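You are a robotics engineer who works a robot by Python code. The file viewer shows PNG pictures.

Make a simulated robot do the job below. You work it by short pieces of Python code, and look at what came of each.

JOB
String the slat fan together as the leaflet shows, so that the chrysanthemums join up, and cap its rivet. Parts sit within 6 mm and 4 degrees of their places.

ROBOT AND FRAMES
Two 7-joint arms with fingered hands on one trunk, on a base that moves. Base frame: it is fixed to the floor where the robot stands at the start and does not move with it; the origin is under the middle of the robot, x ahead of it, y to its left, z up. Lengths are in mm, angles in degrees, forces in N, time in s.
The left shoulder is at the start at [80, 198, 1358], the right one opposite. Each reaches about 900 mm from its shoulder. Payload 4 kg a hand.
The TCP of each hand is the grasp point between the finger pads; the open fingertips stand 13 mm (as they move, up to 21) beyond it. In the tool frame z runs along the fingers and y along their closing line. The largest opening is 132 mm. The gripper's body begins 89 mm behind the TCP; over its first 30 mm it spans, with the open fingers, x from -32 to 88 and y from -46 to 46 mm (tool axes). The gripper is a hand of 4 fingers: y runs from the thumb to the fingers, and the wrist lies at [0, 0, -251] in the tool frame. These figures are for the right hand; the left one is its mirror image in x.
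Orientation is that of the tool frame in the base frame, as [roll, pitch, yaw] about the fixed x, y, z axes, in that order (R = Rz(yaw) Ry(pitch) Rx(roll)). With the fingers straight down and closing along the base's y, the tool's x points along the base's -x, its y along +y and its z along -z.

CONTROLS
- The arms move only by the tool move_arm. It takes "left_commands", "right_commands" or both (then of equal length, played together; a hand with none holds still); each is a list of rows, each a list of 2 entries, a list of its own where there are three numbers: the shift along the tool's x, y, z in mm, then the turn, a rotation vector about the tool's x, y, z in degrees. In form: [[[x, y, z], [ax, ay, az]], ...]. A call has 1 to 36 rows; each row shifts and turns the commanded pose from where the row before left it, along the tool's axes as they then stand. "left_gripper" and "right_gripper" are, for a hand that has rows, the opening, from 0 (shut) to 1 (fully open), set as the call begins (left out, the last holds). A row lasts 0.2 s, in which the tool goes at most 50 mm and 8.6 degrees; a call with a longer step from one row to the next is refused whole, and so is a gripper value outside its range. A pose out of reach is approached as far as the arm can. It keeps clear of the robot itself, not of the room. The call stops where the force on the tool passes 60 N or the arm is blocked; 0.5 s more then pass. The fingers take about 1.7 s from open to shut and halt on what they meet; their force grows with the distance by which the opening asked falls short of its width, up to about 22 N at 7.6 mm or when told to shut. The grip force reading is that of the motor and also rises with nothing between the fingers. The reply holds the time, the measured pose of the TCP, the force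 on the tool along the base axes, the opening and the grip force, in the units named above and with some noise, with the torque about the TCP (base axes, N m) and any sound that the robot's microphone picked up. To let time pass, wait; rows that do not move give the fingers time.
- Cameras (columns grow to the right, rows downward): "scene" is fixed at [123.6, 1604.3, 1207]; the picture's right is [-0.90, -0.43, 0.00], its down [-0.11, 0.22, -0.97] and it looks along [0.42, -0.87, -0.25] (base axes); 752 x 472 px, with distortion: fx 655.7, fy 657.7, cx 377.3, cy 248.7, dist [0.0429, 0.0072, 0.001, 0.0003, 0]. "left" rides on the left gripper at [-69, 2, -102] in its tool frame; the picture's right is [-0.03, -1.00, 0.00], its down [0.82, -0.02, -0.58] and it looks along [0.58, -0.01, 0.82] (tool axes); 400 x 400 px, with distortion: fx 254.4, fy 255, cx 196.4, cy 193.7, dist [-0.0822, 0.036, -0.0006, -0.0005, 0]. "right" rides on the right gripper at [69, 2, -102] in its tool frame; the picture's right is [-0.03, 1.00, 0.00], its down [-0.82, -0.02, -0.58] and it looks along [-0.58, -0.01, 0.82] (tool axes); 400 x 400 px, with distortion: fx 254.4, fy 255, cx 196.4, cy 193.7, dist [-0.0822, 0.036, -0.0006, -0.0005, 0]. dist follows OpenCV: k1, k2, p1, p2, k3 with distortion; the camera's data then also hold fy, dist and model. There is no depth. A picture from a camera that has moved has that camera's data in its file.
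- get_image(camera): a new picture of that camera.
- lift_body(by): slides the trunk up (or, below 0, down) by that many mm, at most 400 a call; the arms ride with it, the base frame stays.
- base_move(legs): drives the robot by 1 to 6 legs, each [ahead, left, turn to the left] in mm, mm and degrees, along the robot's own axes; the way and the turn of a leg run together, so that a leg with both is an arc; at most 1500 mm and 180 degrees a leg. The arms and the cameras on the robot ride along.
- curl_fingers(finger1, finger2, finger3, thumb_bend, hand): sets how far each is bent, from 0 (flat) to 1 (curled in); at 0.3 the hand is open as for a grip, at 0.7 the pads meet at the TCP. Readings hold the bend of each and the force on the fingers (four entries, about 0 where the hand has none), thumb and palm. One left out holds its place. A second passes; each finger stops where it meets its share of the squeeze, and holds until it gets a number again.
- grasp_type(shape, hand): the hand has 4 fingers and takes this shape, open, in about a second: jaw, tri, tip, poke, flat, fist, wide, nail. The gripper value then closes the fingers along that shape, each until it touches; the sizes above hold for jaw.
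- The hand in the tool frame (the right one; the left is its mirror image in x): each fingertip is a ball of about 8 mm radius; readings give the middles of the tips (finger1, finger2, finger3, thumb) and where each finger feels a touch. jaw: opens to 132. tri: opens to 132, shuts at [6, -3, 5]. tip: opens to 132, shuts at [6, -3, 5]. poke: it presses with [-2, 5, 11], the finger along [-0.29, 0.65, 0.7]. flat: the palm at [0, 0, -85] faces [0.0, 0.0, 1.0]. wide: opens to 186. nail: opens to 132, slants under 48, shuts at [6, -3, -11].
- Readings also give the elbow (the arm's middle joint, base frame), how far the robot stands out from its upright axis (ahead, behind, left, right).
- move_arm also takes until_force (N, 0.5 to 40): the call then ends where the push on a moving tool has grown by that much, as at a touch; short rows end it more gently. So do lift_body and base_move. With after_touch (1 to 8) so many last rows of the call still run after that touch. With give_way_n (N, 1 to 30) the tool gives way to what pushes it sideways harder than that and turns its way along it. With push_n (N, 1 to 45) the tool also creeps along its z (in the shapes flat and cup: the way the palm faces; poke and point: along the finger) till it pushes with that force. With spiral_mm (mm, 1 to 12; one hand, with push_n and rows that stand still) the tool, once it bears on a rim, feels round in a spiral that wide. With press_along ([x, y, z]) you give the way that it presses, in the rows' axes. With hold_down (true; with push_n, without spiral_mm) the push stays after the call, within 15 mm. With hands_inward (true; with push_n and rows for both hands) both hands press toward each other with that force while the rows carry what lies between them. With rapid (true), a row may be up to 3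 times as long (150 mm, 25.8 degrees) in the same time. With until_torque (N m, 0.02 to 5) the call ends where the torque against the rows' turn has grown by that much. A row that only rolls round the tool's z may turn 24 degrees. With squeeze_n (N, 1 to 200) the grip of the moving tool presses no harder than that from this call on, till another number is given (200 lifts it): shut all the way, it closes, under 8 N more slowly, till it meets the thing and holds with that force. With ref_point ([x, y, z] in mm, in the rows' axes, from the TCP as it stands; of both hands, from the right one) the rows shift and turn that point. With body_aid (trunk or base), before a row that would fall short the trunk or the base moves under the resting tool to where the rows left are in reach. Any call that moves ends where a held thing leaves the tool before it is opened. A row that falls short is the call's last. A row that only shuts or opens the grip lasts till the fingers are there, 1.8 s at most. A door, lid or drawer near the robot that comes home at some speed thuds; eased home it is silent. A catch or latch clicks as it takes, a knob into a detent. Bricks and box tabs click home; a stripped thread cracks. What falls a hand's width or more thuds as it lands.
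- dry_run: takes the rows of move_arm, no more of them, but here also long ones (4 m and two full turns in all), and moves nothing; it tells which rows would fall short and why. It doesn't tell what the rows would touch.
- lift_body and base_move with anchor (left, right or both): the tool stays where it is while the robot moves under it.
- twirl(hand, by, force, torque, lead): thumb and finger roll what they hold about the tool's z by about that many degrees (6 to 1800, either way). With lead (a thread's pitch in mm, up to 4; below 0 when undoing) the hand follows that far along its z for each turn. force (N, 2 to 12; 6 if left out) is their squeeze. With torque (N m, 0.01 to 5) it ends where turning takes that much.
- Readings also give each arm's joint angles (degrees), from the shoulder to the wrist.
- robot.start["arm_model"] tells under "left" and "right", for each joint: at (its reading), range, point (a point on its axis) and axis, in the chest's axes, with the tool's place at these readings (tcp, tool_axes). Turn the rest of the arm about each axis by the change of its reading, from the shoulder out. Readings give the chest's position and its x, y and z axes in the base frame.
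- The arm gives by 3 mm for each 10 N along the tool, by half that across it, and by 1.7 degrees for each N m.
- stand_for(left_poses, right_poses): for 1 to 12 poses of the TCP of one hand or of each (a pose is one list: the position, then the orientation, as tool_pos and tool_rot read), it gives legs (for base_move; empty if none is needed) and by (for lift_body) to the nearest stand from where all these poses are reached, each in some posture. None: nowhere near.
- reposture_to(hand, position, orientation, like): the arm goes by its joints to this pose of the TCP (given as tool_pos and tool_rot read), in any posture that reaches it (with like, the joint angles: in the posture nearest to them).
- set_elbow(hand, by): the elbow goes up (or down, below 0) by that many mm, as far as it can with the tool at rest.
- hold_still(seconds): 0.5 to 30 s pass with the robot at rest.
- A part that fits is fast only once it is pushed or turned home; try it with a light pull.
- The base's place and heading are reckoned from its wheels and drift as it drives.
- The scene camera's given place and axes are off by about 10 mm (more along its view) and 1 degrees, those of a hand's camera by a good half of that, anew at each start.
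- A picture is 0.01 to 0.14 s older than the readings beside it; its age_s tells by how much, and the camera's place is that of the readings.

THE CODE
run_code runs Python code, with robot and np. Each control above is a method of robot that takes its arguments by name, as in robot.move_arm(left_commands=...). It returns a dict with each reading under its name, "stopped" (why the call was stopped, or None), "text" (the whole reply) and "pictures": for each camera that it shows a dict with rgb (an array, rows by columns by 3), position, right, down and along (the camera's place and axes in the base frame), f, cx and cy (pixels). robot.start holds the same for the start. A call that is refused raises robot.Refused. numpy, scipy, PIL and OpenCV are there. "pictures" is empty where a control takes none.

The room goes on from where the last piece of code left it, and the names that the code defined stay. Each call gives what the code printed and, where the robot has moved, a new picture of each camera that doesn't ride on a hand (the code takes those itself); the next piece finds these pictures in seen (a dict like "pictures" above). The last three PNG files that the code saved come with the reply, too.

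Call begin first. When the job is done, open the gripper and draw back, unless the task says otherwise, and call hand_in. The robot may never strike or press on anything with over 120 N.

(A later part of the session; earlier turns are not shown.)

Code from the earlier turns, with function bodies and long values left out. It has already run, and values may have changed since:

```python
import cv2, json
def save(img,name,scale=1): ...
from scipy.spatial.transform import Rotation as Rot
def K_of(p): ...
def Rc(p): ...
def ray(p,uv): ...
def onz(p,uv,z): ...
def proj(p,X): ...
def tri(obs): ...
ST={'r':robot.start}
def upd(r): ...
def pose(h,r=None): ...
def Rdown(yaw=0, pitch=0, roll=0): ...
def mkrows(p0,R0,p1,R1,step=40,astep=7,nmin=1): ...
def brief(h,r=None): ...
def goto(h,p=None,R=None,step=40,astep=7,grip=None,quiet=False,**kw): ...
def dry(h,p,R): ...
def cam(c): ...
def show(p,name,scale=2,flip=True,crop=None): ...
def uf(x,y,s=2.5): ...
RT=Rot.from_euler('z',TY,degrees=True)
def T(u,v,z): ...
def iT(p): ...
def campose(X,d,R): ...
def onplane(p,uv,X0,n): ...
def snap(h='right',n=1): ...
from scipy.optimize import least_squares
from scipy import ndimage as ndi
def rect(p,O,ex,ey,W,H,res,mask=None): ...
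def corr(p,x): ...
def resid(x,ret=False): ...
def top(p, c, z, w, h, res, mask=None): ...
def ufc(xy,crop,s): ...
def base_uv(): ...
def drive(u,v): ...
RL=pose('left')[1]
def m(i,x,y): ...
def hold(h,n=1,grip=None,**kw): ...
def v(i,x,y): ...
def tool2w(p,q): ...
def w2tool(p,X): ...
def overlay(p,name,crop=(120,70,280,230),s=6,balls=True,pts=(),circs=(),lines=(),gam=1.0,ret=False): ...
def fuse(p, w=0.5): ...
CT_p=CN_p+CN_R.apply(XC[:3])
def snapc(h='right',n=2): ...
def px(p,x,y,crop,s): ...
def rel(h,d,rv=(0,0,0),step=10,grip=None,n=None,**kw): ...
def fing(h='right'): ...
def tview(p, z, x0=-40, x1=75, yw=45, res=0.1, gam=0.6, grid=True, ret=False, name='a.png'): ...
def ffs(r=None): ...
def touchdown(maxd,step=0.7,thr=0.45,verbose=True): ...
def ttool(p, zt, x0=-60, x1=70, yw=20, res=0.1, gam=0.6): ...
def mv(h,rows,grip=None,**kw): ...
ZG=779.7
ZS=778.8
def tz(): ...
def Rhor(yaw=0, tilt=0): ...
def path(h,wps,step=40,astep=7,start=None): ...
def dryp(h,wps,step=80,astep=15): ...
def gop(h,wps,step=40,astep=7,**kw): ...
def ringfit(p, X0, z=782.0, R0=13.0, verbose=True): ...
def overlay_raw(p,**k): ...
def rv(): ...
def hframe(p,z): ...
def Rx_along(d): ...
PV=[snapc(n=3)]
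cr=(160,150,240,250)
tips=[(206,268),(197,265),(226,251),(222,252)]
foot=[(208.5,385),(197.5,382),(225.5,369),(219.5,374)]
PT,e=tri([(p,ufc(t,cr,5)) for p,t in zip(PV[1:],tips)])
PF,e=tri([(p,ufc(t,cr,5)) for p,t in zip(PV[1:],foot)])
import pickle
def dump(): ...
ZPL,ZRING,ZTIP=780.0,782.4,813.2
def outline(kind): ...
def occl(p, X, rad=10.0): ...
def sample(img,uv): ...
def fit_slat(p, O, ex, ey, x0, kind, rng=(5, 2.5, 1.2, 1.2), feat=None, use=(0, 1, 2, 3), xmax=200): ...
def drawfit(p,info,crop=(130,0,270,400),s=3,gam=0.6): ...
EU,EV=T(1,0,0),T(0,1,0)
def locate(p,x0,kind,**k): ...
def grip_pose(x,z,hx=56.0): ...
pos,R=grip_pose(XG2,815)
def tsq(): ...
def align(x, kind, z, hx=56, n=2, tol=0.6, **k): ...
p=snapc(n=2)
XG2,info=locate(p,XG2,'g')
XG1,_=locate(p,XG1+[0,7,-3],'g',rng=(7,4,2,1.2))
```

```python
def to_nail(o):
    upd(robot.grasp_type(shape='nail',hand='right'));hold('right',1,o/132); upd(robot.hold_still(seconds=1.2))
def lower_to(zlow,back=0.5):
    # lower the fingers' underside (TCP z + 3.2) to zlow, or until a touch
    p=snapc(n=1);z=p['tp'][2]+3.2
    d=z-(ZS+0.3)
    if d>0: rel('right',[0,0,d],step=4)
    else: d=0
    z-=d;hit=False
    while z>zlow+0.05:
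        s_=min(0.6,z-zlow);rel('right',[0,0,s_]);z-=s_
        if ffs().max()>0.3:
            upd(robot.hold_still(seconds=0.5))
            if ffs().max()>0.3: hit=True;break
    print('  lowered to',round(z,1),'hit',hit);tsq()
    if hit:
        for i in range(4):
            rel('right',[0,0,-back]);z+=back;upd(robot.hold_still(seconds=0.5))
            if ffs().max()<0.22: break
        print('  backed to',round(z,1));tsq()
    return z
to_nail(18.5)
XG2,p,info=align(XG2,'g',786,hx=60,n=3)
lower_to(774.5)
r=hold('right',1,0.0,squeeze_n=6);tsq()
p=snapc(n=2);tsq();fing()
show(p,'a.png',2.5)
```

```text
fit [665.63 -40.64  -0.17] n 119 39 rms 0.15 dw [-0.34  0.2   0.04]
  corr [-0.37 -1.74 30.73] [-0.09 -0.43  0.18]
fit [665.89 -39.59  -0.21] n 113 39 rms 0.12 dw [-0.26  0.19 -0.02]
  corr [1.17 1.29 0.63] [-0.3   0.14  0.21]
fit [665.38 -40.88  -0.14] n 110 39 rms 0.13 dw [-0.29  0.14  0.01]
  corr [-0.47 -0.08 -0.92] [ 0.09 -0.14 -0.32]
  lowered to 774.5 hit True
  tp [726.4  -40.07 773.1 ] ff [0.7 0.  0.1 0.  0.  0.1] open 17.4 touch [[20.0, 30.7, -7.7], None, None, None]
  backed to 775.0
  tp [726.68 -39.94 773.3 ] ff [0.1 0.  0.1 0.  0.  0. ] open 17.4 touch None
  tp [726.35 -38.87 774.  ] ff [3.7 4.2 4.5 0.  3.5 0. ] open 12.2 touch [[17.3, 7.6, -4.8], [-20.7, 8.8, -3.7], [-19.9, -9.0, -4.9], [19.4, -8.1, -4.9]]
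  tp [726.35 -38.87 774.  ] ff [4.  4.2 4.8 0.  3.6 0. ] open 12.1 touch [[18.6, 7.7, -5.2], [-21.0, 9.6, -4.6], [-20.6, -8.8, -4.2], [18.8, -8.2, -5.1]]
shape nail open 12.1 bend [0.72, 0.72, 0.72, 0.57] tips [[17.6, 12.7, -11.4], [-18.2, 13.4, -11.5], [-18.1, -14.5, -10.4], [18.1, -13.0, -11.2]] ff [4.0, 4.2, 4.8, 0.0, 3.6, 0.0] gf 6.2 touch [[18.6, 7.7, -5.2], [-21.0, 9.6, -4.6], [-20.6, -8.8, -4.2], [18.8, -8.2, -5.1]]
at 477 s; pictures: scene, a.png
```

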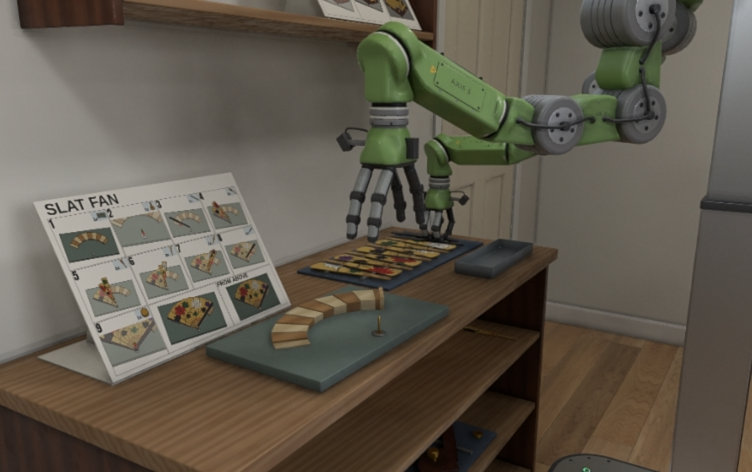

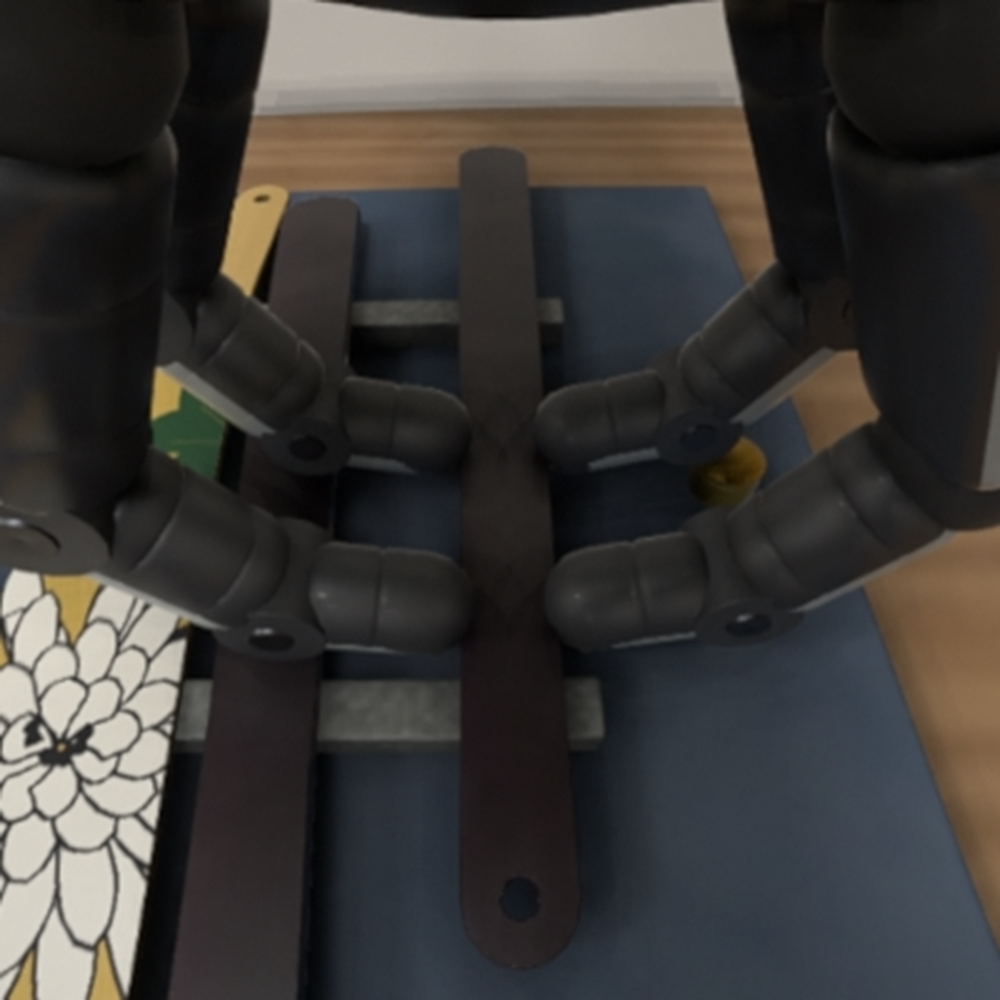

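```python
JC=-1.6
def inhand(p,kind,x0,zt=-6.4,**k):
    R=p['tR'];x,info=fit_slat(p,tool2w(p,[0,0,zt]),R.apply([1,0,0]),R.apply([0,1,0]),x0,kind,**k)
    print('in hand',x,'n',info['n'],info['nh'],'rms %.2f'%info['rms'],'dw',info['dw']);return x,info
def place_pose(H,pin,ang,zbot,th,zt=-6.4):
    # H=(hx,hy,deg) in the tool; the slat's underside at the hole at height zbot; ang in the table frame
    a=np.radians(ang+(H[2]-180));R=Rx_along(-T(np.cos(a),np.sin(a),0))
    return np.array([pin[0],pin[1],zbot+th])-R.apply([H[0],H[1],zt]),R
def carry(H,ang,th,stand=(30,680),side=-20,wps0=None):
    pos,R=place_pose(H,PT,ang,850,th)
    b=base_uv();shift=T(b[0]-stand[0],b[1]-stand[1],0)
    p0,R0=pose('right')
    wps=[(np.r_[p0[:2],830],R0)]+(wps0 or [])+[(pos+shift,R)]
    t=dryp('right',wps)
    if not t.startswith('every'): print(t);return None
    if not gop('right',wps,step=30): return None
    tsq()
    if np.sort(ffs())[-4]<0.5: print('grip lost?');return None
    drive(*stand)
    pos,R=place_pose(H,PT,ang,ZTIP+10,th)
    goto('right',pos-R.apply([0,side,0]),R,step=20,quiet=True)
    p=snapc(n=2);tsq();print('t',ST['r']['time']);return p
print('t',ST['r']['time'])
rel('right',[0,0,-12],step=5)
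p=snapc(n=2);H,info=inhand(p,'g',[60,-0.6,180],rng=(3,1.5,1.2));tsq();P_LIFT=p
p=carry(H,JC+53+0.4,3.0)
if p is not None:
    show(p,'b.png',2.5)
    tview(p,ZTIP,x0=20,x1=75,yw=45,res=0.075)
```

```text
t 476.9
in hand [ 60.4   -0.78 179.63] n 88 39 rms 0.08 dw [-0.3   0.15  0.01]
  tp [725.1  -39.33 784.6 ] ff [3.6 4.3 4.8 0.  2.9 0. ] open 11.3 touch [[17.6, 9.1, -3.9], [-21.0, 9.0, -3.9], [-20.4, -9.0, -4.0], [20.3, -8.0, -4.4]]
  tp [596.39 225.26 845.  ] ff [3.3 4.3 4.8 0.  2.9 0. ] open 11.3 touch [[17.7, 7.5, -3.8], [-23.2, 8.8, -4.2], [-21.0, -9.0, -4.2], [21.0, -8.4, -3.4]]
base [ 31.87 673.4   -0.9 ] None
  tp [507.88 736.08 821.3 ] ff [4.3 4.3 4.8 0.1 3.7 0. ] open 11.3 touch [[16.8, 7.5, -4.1], [-23.2, 9.2, -4.1], [-20.5, -8.9, -4.2], [20.9, -8.5, -5.1]]
t 486.7
at 487 s; pictures: scene, b.png, a.png
```

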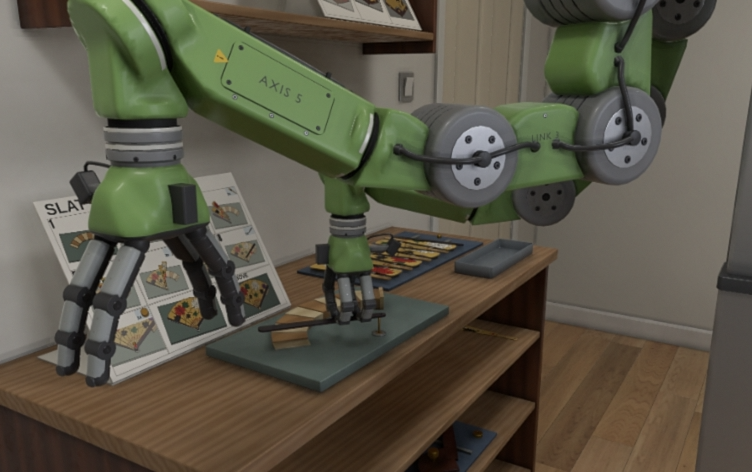

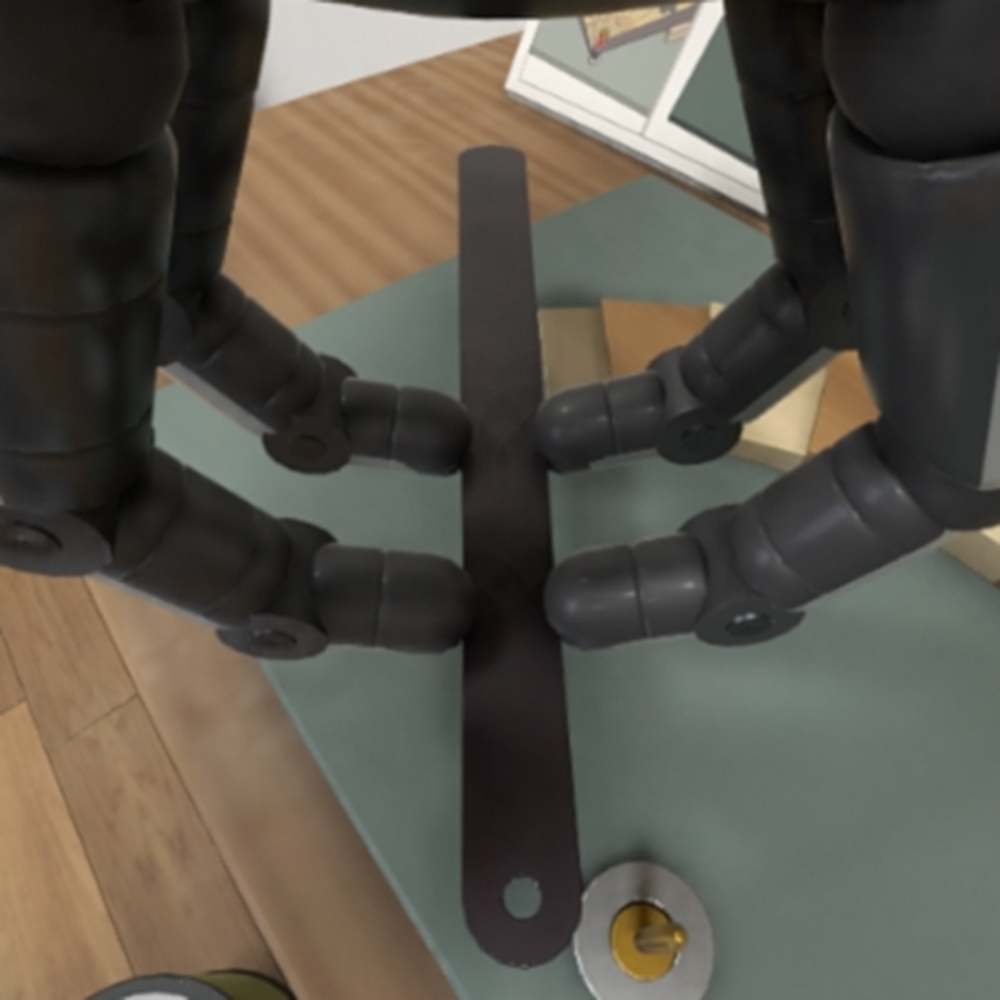

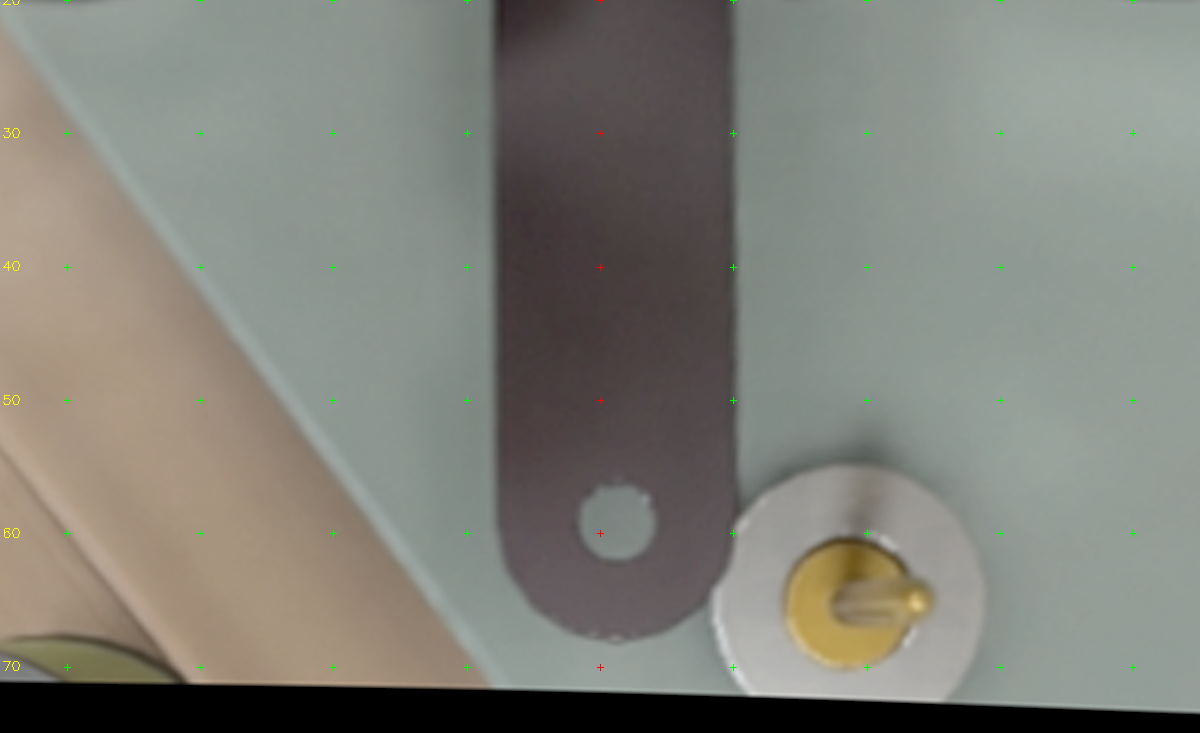

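```python
ZSTEP=[782.6]+[785.6+2.1*i for i in range(9)]+[806.7]
def riser(k):
    # points on the top left edge of step k, in the jig frame (angles about JC=0)
    xs=np.arange(131,181,3.0)
    if k==1: a=53;w=8+xs*0.0145+0.4
    elif k==10: a=-53;w=8+xs*0.0145+0.4
    else: a=45.5-13*(k-2);w=8+(xs-48)*0.113+0.4
    return a,np.c_[xs,-w]
def jigangle(p,pin,ks,c0=None,held=None):
    c0=JC if c0 is None else c0
    L=p['rgb'].astype(float)@np.array([0,0.5,0.5]);out=[];pin=iT(pin)
    for k in ks:
        a,Q=riser(k);ds=np.arange(-3,3.01,0.05);acc=np.zeros(len(ds));n=0
        for q in Q:
            an=np.radians(c0+a+ds);X=RT.apply(np.c_[pin[0]+q[0]*np.cos(an)-q[1]*np.sin(an),pin[1]+q[0]*np.sin(an)+q[1]*np.cos(an),np.full(len(ds),ZSTEP[k])])
            uv=proj(p,X)
            if not((uv>2)&(uv<397)).all() or occl(p,X[[30,60,90]]).any(): continue
            acc+=sample(L,uv);n+=1
        if n<4: continue
        g=ndi.gaussian_filter1d(acc/n,3,order=1)*(1 if k%2 else -1);j=g[30:-30].argmax()+30
        out.append((k,n,round(c0+ds[j],2),round(g[j],1)))
    return out
def over(p,H,pinxy,ang,th,dz=3.5,zt=-6.4,zp=None):
    o,ex,ey=hframe(p,ZTIP if zp is None else zp);pin=o+pinxy[0]*ex+pinxy[1]*ey
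    pos,R=place_pose(H,pin,ang,ZTIP+dz,th,zt)
    d=p['tR'].inv().apply(pos-p['tp']);rv_=np.degrees((p['tR'].inv()*R).as_rotvec());print('move',d,rv_)
    rel('right',[d[0],d[1],0],rv_,step=10);rel('right',[0,0,d[2]],step=4)
    return pin
def zoomhole(p,H,zt=-6.4,w=11,res=0.04,gam=0.6):
    R=p['tR'];im=rect(p,tool2w(p,[H[0]-w,H[1]+w,zt]),R.apply([0,-1,0]),R.apply([1,0,0]),int(2*w/res),int(2*w/res),res)
    im=np.ascontiguousarray((255*(im/255.)**gam).astype(np.uint8));c=int(w/res)
    for i in range(-10,11):
        q=int(c+i/res);l=14 if i%5==0 else 6
        cv2.line(im,(q,0),(q,l),(255,0,0),1);cv2.line(im,(0,q),(l,q),(255,0,0),1)
    cv2.circle(im,(c,c),int(2.5/res),(0,255,0),1)
    return im
H,info=inhand(p,'g',H,rng=(1.5,1.2))
o,ex,ey=hframe(p,ZTIP);pin=o+65*ex-24*ey;print(iT(pin),jigangle(p,pin,range(1,11)))
pin=over(p,H,(65,-24),JC+53+0.3,3.0)
p=snapc(n=2);tsq();print(jigangle(p,pin,range(1,11)),'pin in tool',w2tool(p,pin))
save(zoomhole(p,H),'a.png');show(p,'b.png',2.5)
```

```text
in hand [ 60.21  -0.96 179.55] n 78 36 rms 0.09 dw [-0.32  0.01 -0.28]
[485.84 670.46 813.2 ] [(1, 9, np.float64(-0.75), np.float64(0.6))]
move [  4.78 -23.04   7.71] [0.15 0.18 0.  ]
  tp [523.16 718.31 811.1 ] ff [4.3 4.3 4.9 0.  3.8 0.1] open 11.3 touch [[16.7, 7.8, -3.9], [-23.4, 8.7, -3.7], [-21.8, -8.6, -4.2], [19.9, -8.2, -3.7]]
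[(1, 17, np.float64(-2.6), np.float64(0.5)), (2, 13, np.float64(-2.3), np.float64(5.3))] pin in tool [60.4  -1.   -1.88]
at 489 s; pictures: scene, a.png, b.png
```

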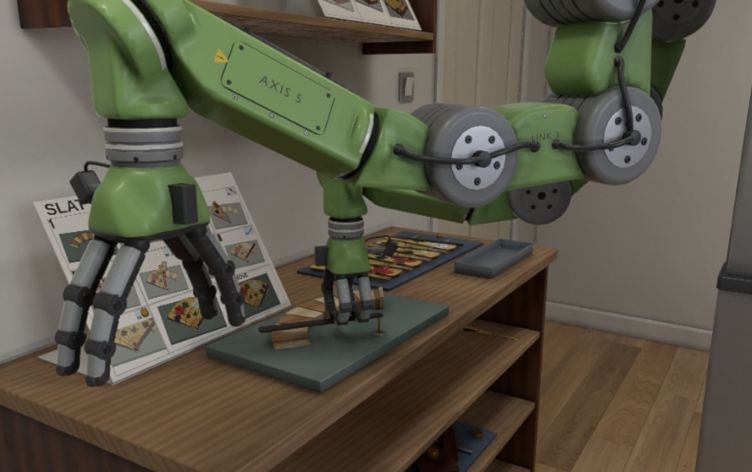

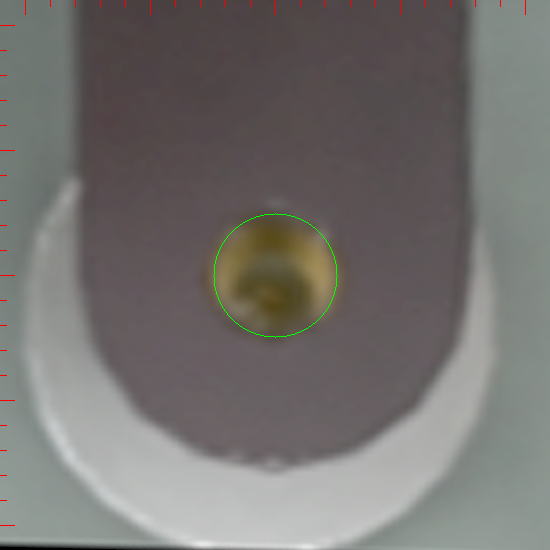

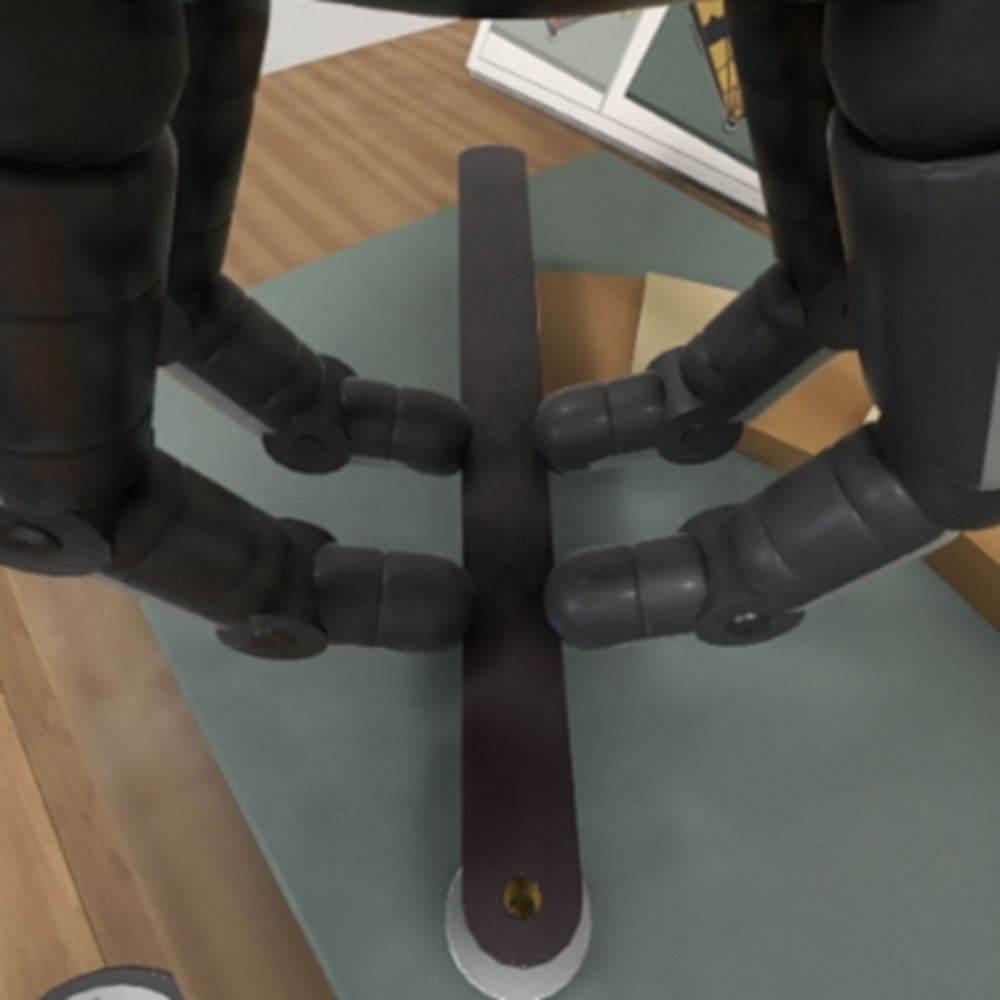

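```python
def rot_about(H,deg,d=(0,0,0)):
    # turn the tool about the hole (deg>0: slat tip goes left), then shift
    a=-deg;Rr=Rot.from_euler('z',a,degrees=True);h=np.array([H[0],H[1],0]);sh=h-Rr.apply(h)+np.array(d,float)
    return mv('right',[[sh.tolist(),[0,0,a]]])
def slatang(p,H):
    d=iT(p['tR'].apply([np.cos(np.radians(H[2])),np.sin(np.radians(H[2])),0]));return np.degrees(np.arctan2(d[1],d[0]))
print(slatang(p,H))
rot_about(H,-0.5,(0.6,0.2,0))
ims=[]
rel('right',[0,0,7],step=1.5);p=snapc(n=2);tsq();ims.append(zoomhole(p,H));print(slatang(p,H),jigangle(p,pin,range(1,11)),w2tool(p,pin))
save(np.hstack(ims),'a.png')
```

```text
51.73342302922761
  tp [524.2  719.65 805.1 ] ff [4.3 4.3 4.8 0.1 3.9 0.1] open 11.3 touch [[17.8, 8.3, -3.7], [-22.9, 8.4, -4.0], [-22.2, -9.0, -3.6], [21.2, -8.7, -4.4]]
51.201444194759475 [(1, 17, np.float64(-2.5), np.float64(0.8)), (2, 15, np.float64(-2.15), np.float64(4.9))] [61.91 -1.91 -7.63]
at 491 s; pictures: scene, a.png
```

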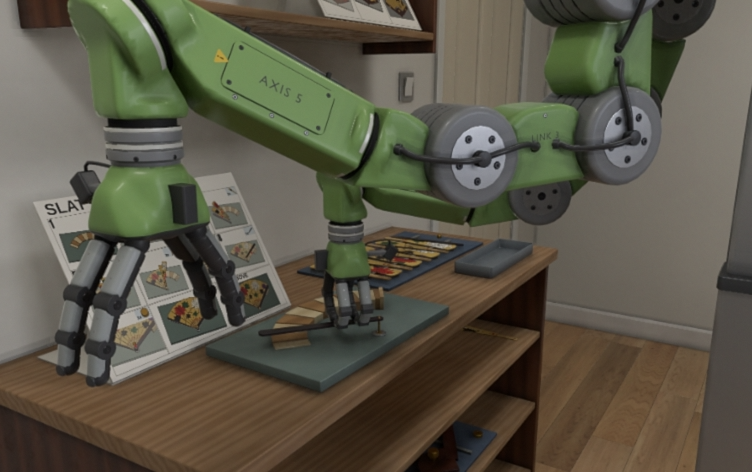

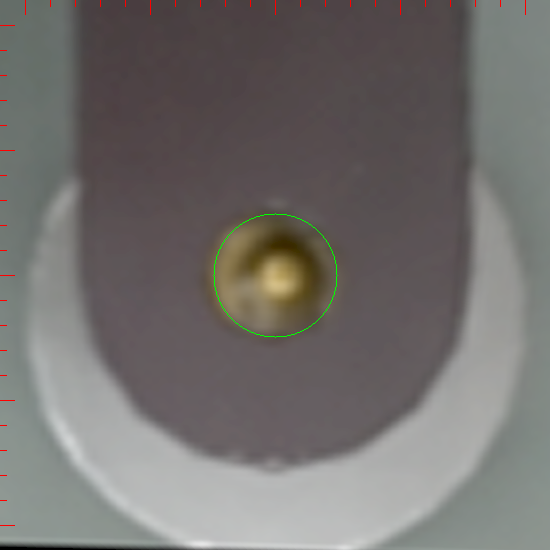

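```python
ims=[]
rel('right',[0.4,-0.5,0])
rel('right',[0,0,11],step=2.5);p=snapc(n=2);tsq();ims.append(zoomhole(p,H,w=14,res=0.05));print(slatang(p,H),jigangle(p,pin,range(1,11)),w2tool(p,pin))
rel('right',[0,0,8],step=2);p=snapc(n=2);tsq();ims.append(zoomhole(p,H,w=14,res=0.05));print(slatang(p,H),jigangle(p,pin,range(1,11)),w2tool(p,pin))
save(np.hstack(ims),'a.png');show(p,'b.png',2.5)
```

```text
tp [523.31 717.12 793.7 ] ff [4.2 4.2 4.8 0.1 3.8 0.1] open 11.3 touch [[17.0, 8.0, -3.7], [-23.0, 9.2, -3.2], [-21.3, -9.3, -4.0], [21.1, -8.5, -4.6]]
51.27390692471629 [(1, 17, np.float64(-2.55), np.float64(1.2)), (2, 17, np.float64(-2.35), np.float64(5.2))] [ 59.65  -1.21 -18.99]
  tp [522.77 717.36 785.7 ] ff [4.4 4.2 4.9 0.  3.9 0. ] open 11.3 touch [[17.1, 7.9, -4.1], [-22.7, 9.4, -4.5], [-22.3, -8.6, -4.2], [21.2, -8.6, -3.2]]
51.23148440981286 [(1, 17, np.float64(-1.7), np.float64(1.3)), (2, 17, np.float64(-2.45), np.float64(5.5))] [ 59.6   -0.82 -26.96]
at 495 s; pictures: scene, a.png, b.png
```

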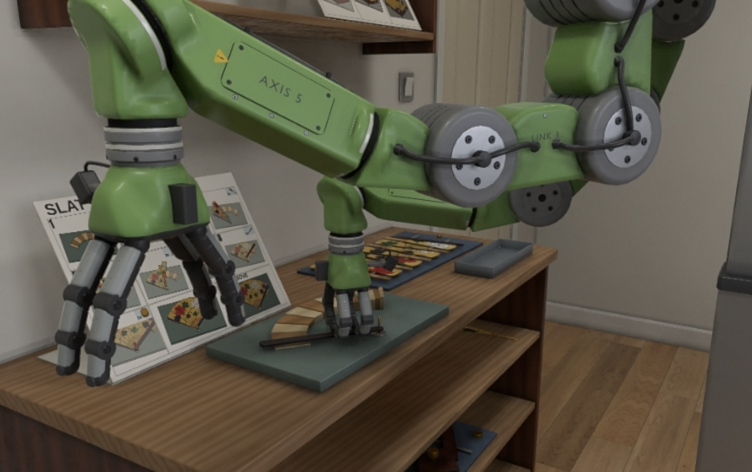

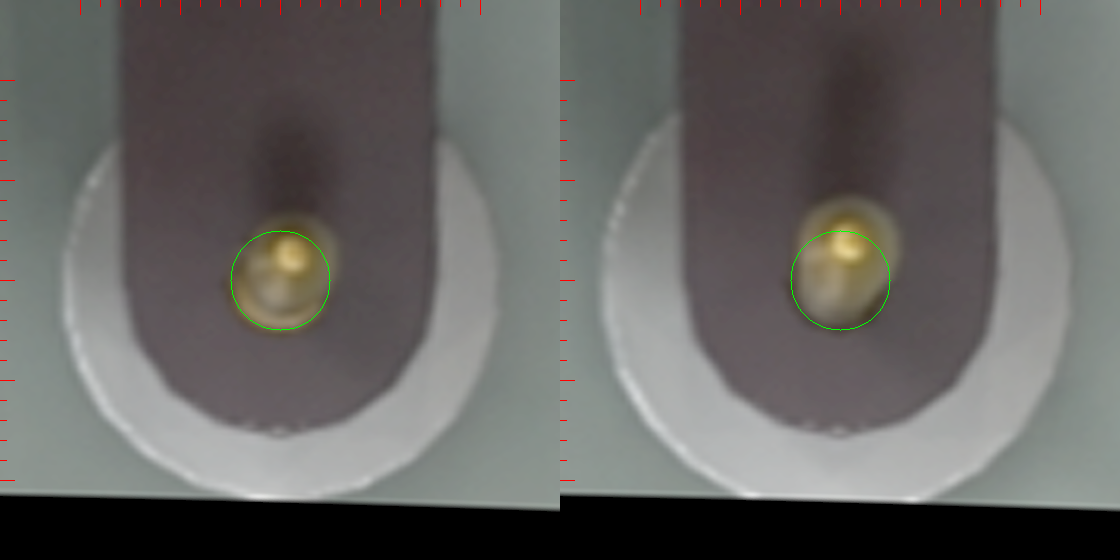

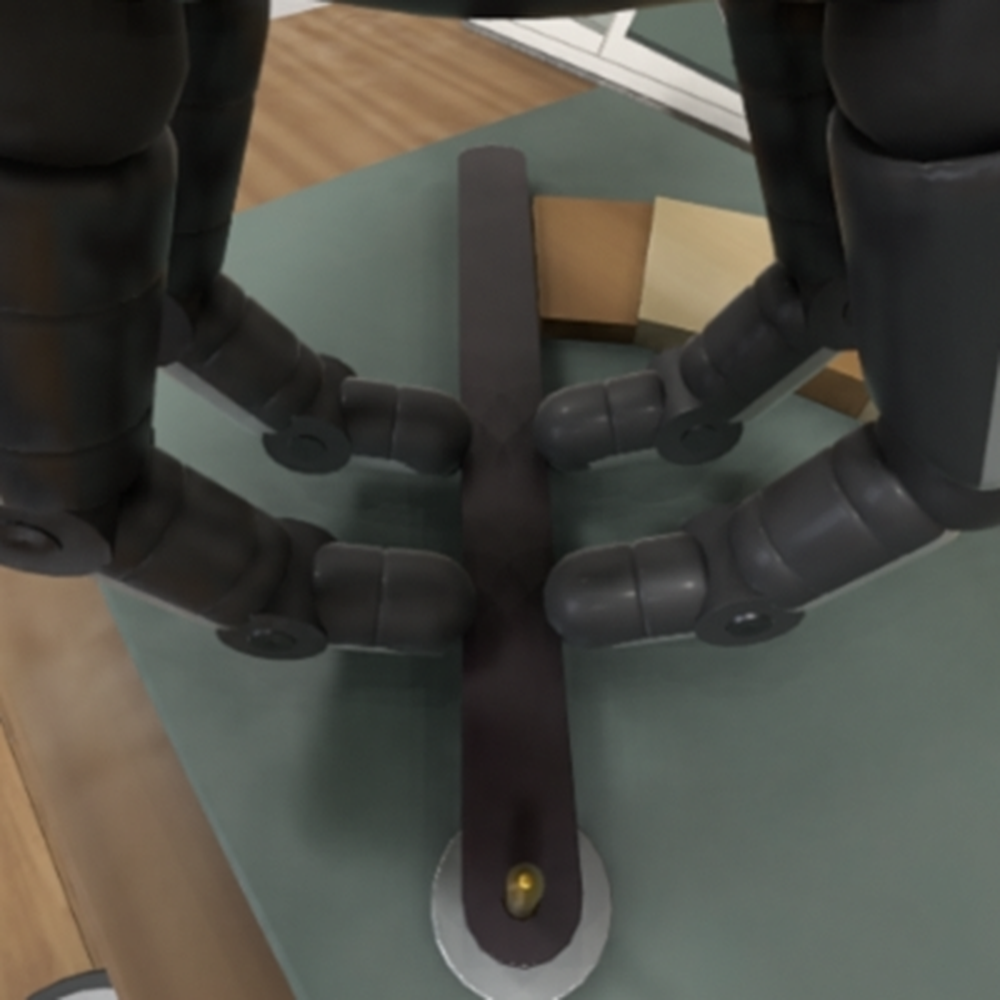

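```python
rel('right',[0,0,5.7],step=1.5);p=snapc(n=2);tsq();print(ST['r']['right_mean force'])
a=zoomhole(p,H,w=14,res=0.05)
def release(o):
    hold('right',2,0.0,squeeze_n=1.5)
    hold('right',1,o/132,squeeze_n=1.5);upd(robot.hold_still(seconds=0.5));tsq()
release(19)
p=snapc(n=2);b=zoomhole(p,H,w=14,res=0.05)
hold('right',1,28/132)
rel('right',[0,0,-45],step=8)
p=snapc(n=3);show(p,'b.png',2.5);save(np.hstack([a,b]),'a.png')
```

```text
tp [523.38 717.33 782.5 ] ff [4.2 4.6 5.  0.1 3.6 0.1] open 11.3 touch [[16.7, 7.3, -3.3], [-23.0, 9.7, -4.0], [-21.4, -8.9, -4.3], [21.7, -8.2, -3.3]]
[0.26, 0.24, 0.47]
  tp [523.29 717.22 782.3 ] ff [0.1 0.  0.  0.  0.  0.1] open 18.2 touch None
at 503 s; pictures: scene, b.png, a.png
```

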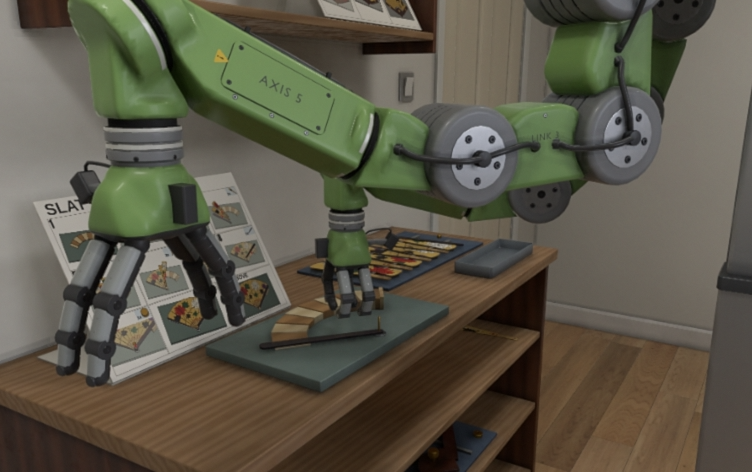

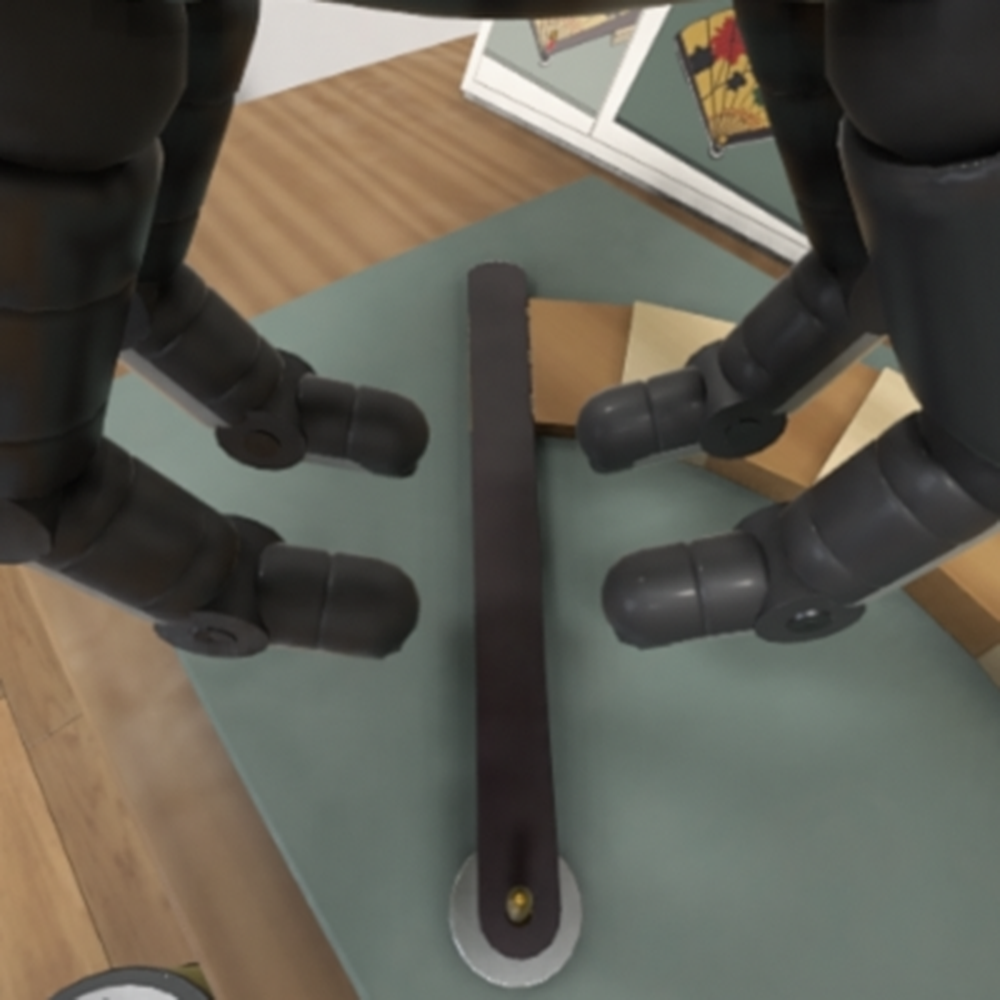

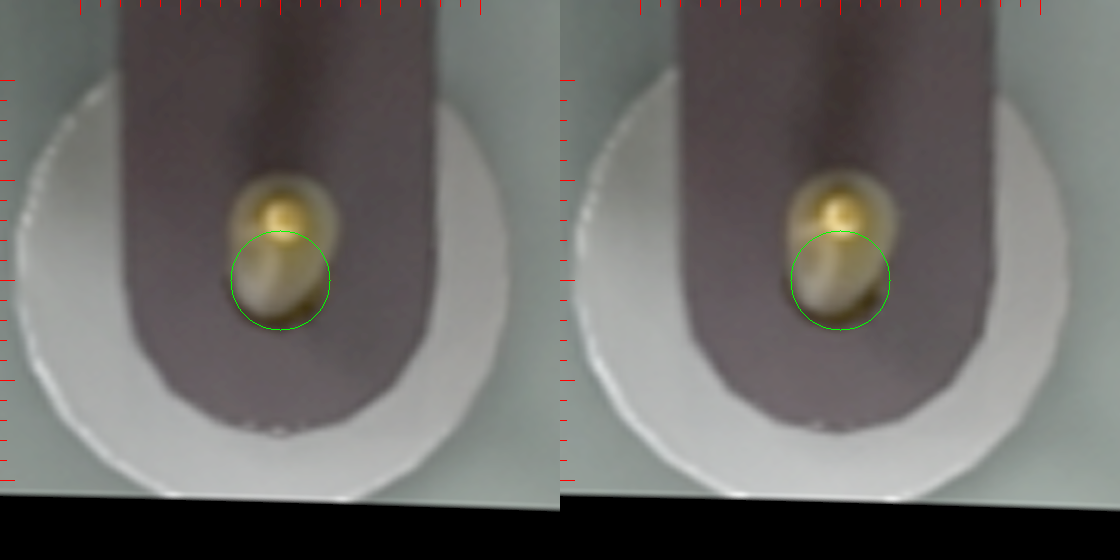

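```python
hold('right',1,0.6);upd(robot.hold_still(seconds=0.8))
SV=[]
def sideview(X,yaw,pit,d):
    R=Rdown(-7+yaw,pit);pp=campose(X,d,R)
    lo=min((pp+R.apply(q))[2] for q in [(18,0,13),(-18,0,13),(-55,0,-110),(88,0,-110)])
    t=dry('right',pp,R)
    if not t.startswith('every') or lo<822: print('skip',lo,t[:200]);return None
    goto('right',pp,R,quiet=True);return snapc(n=4)
p0,R0=pose('right');goto('right',p0+[0,0,30],R0,quiet=True)
a=sideview(pin+T(10,12,-20),-20,-28,235)
b=sideview(pin+T(95,120,-25),-10,-28,250)
ims=[overlay(q,'x',crop=(140,140,260,250),s=6,balls=False,ret=True,gam=0.7) for q in (a,b) if q]
save(np.hstack(ims),'a.png')
```

```text
skip 821.1497845567242 every row is in reach
right fingertips at the last pose, as now bent (base frame): [[496.0, 713.0, 828.0], [524.0, 698.0, 845.0], [481.0, 613.0, 845.0], [452.0, 628.0, 827.0]]
at 509 s; pictures: scene, a.png
```

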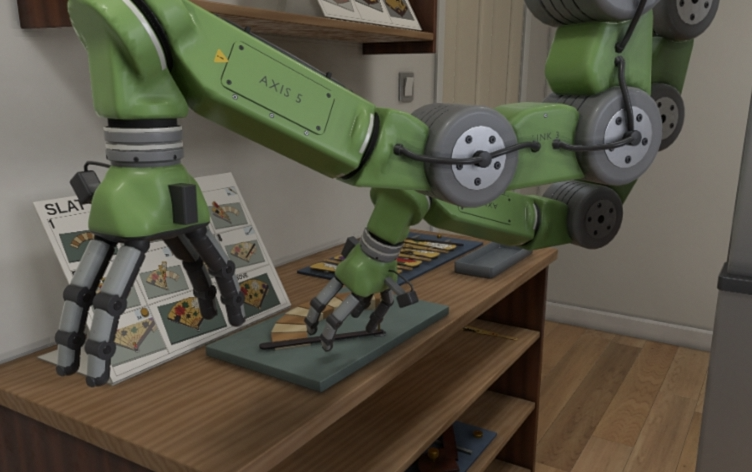

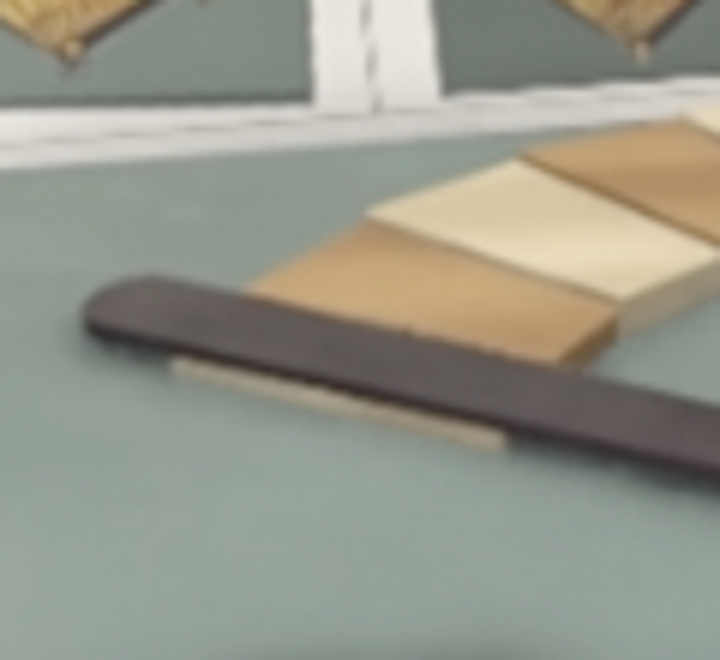

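```python
goto('right',pose('right')[0]+[0,0,25],None,quiet=True)
a=sideview(pin+T(10,12,-12),-20,-28,235)
pb=np.r_[pin[:2],ZRING]
save(overlay(a,'x',crop=(160,150,260,240),s=10,balls=False,ret=True,gam=0.7,pts=[pin,pb],circs=[(pb,13)]),'a.png')
```

```text
at 511 s; pictures: scene, a.png
```

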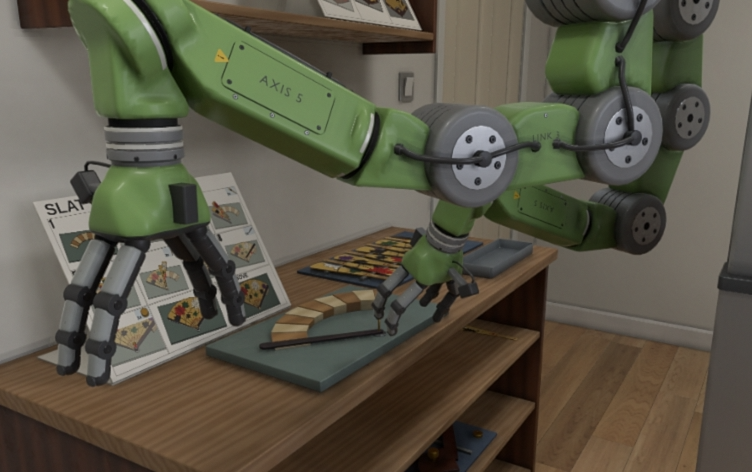

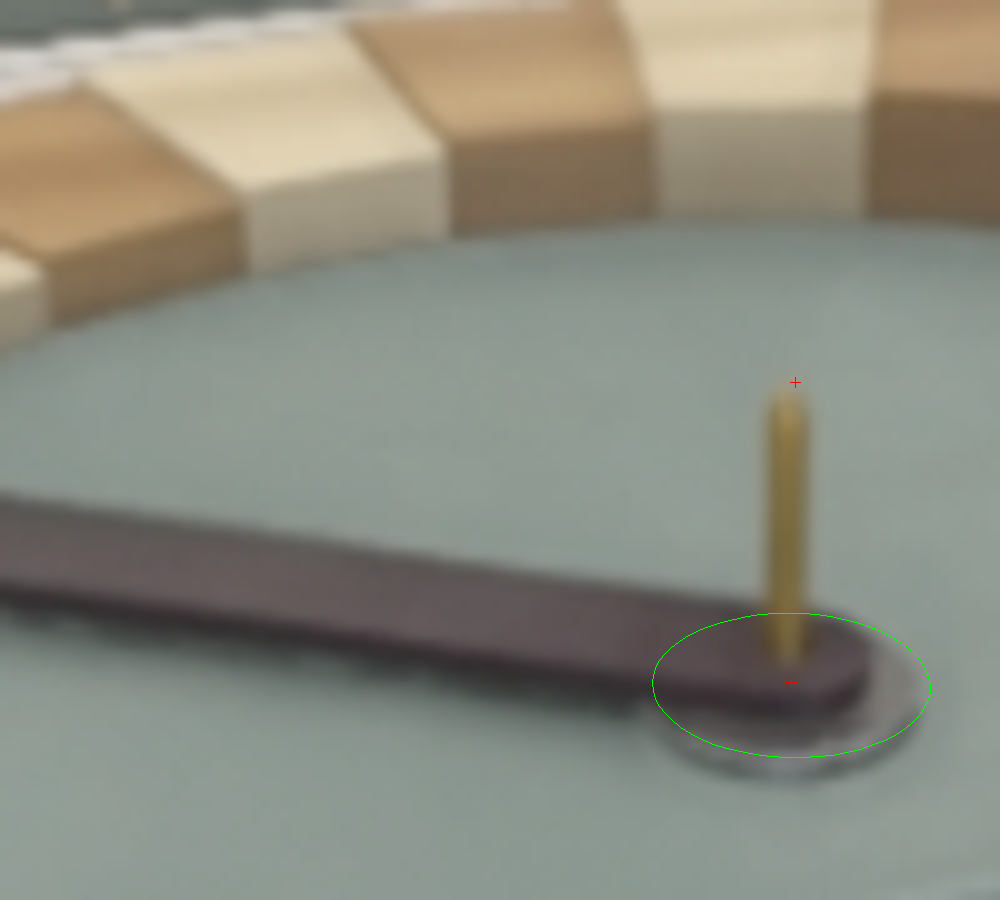

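```python
goto('right',T(520,640,900),Rdown(-7,0))
b=base_uv();pl=T(b[0]+170,b[1]+620,pose('left')[0][2]);RL2=Rot.from_euler('z',45,degrees=True)*RL
t=dry('left',pl,RL2);print(t[:300])
if t.startswith('every'): goto('left',pl,RL2)
print(ST['r']['stands out'],ST['r']['left_joint angles'],ST['r']['chest position'])
SL={5:[647,379,-0.7],2:[858,328,179.3],8:[646.4,282,-0.7],3:[856.8,230.5,179.3],1:[645.2,184.2,-0.7],7:[855.5,133,179.3],4:[643.3,86.7,-0.7],6:[853.8,35.7,179.3]}
SL={k:np.array(v)+[-4,-4,0] for k,v in SL.items()}
def ready_jaw(o=20.5):
    upd(robot.grasp_type(shape='jaw',hand='right'));hold('right',1,o/132); upd(robot.hold_still(seconds=1.2))
drive(105,400)
ready_jaw()
pos,R=grip_pose(SL[1],815);print(dry('right',pos,R)[:200])
goto('right',pos+[0,0,50],R,quiet=True);goto('right',pos,R,step=20)
p=snapc(n=2);SL[1],info=locate(p,SL[1],'s',rng=(7,4,2,1.2))
save(drawfit(p,info,crop=(60,0,340,400)),'a.png')
```

```text
right pos [595.1 572.2 900.9] rot [179.8  -0.1 172.9] F [-1.  -0.3  0.5] open 78.9 gf 0.0 stop None t 512.5
every row is in reach
left fingertips at the last pose, as now bent (base frame): [[329.0, 1333.0, 990.0], [301.0, 1311.0, 990.0], [392.0, 1194.0, 989.0], [420.0, 1216.0, 989.0]]
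left pos [ 361.2 1263.6  993.6] rot [-179.9   -0.2 -142. ] F [-0.7 -0.5  0.1] open 132.0 gf 0.1 stop None t 514.9
[549.0, 275.0, 701.0, 284.0] [79.3, -11.2, 88.9, 36.2, 62.9, -151.2, 119.5] [116.8, 669.7, 1321.0]
base [105.42 392.77  -0.2 ] None
every row is in reach
right fingertips at the last pose, as now bent (base frame): [[698.0, 113.0, 809.0], [734.0, 108.0, 809.0], [729.0, 72.0, 809.0], [692.0, 77.0, 809.0]]
right pos [714.7  95.6 816.2] rot [179.9  -0.1 172.2] F [ 0.1 -1.  -0.2] open 20.9 gf 0.0 stop None t 525.5
fit [641.16 180.49  -1.19] n 66 26 rms 0.49 dw [ 0.13  0.43 -0.  ]
at 526 s; pictures: scene, a.png
```

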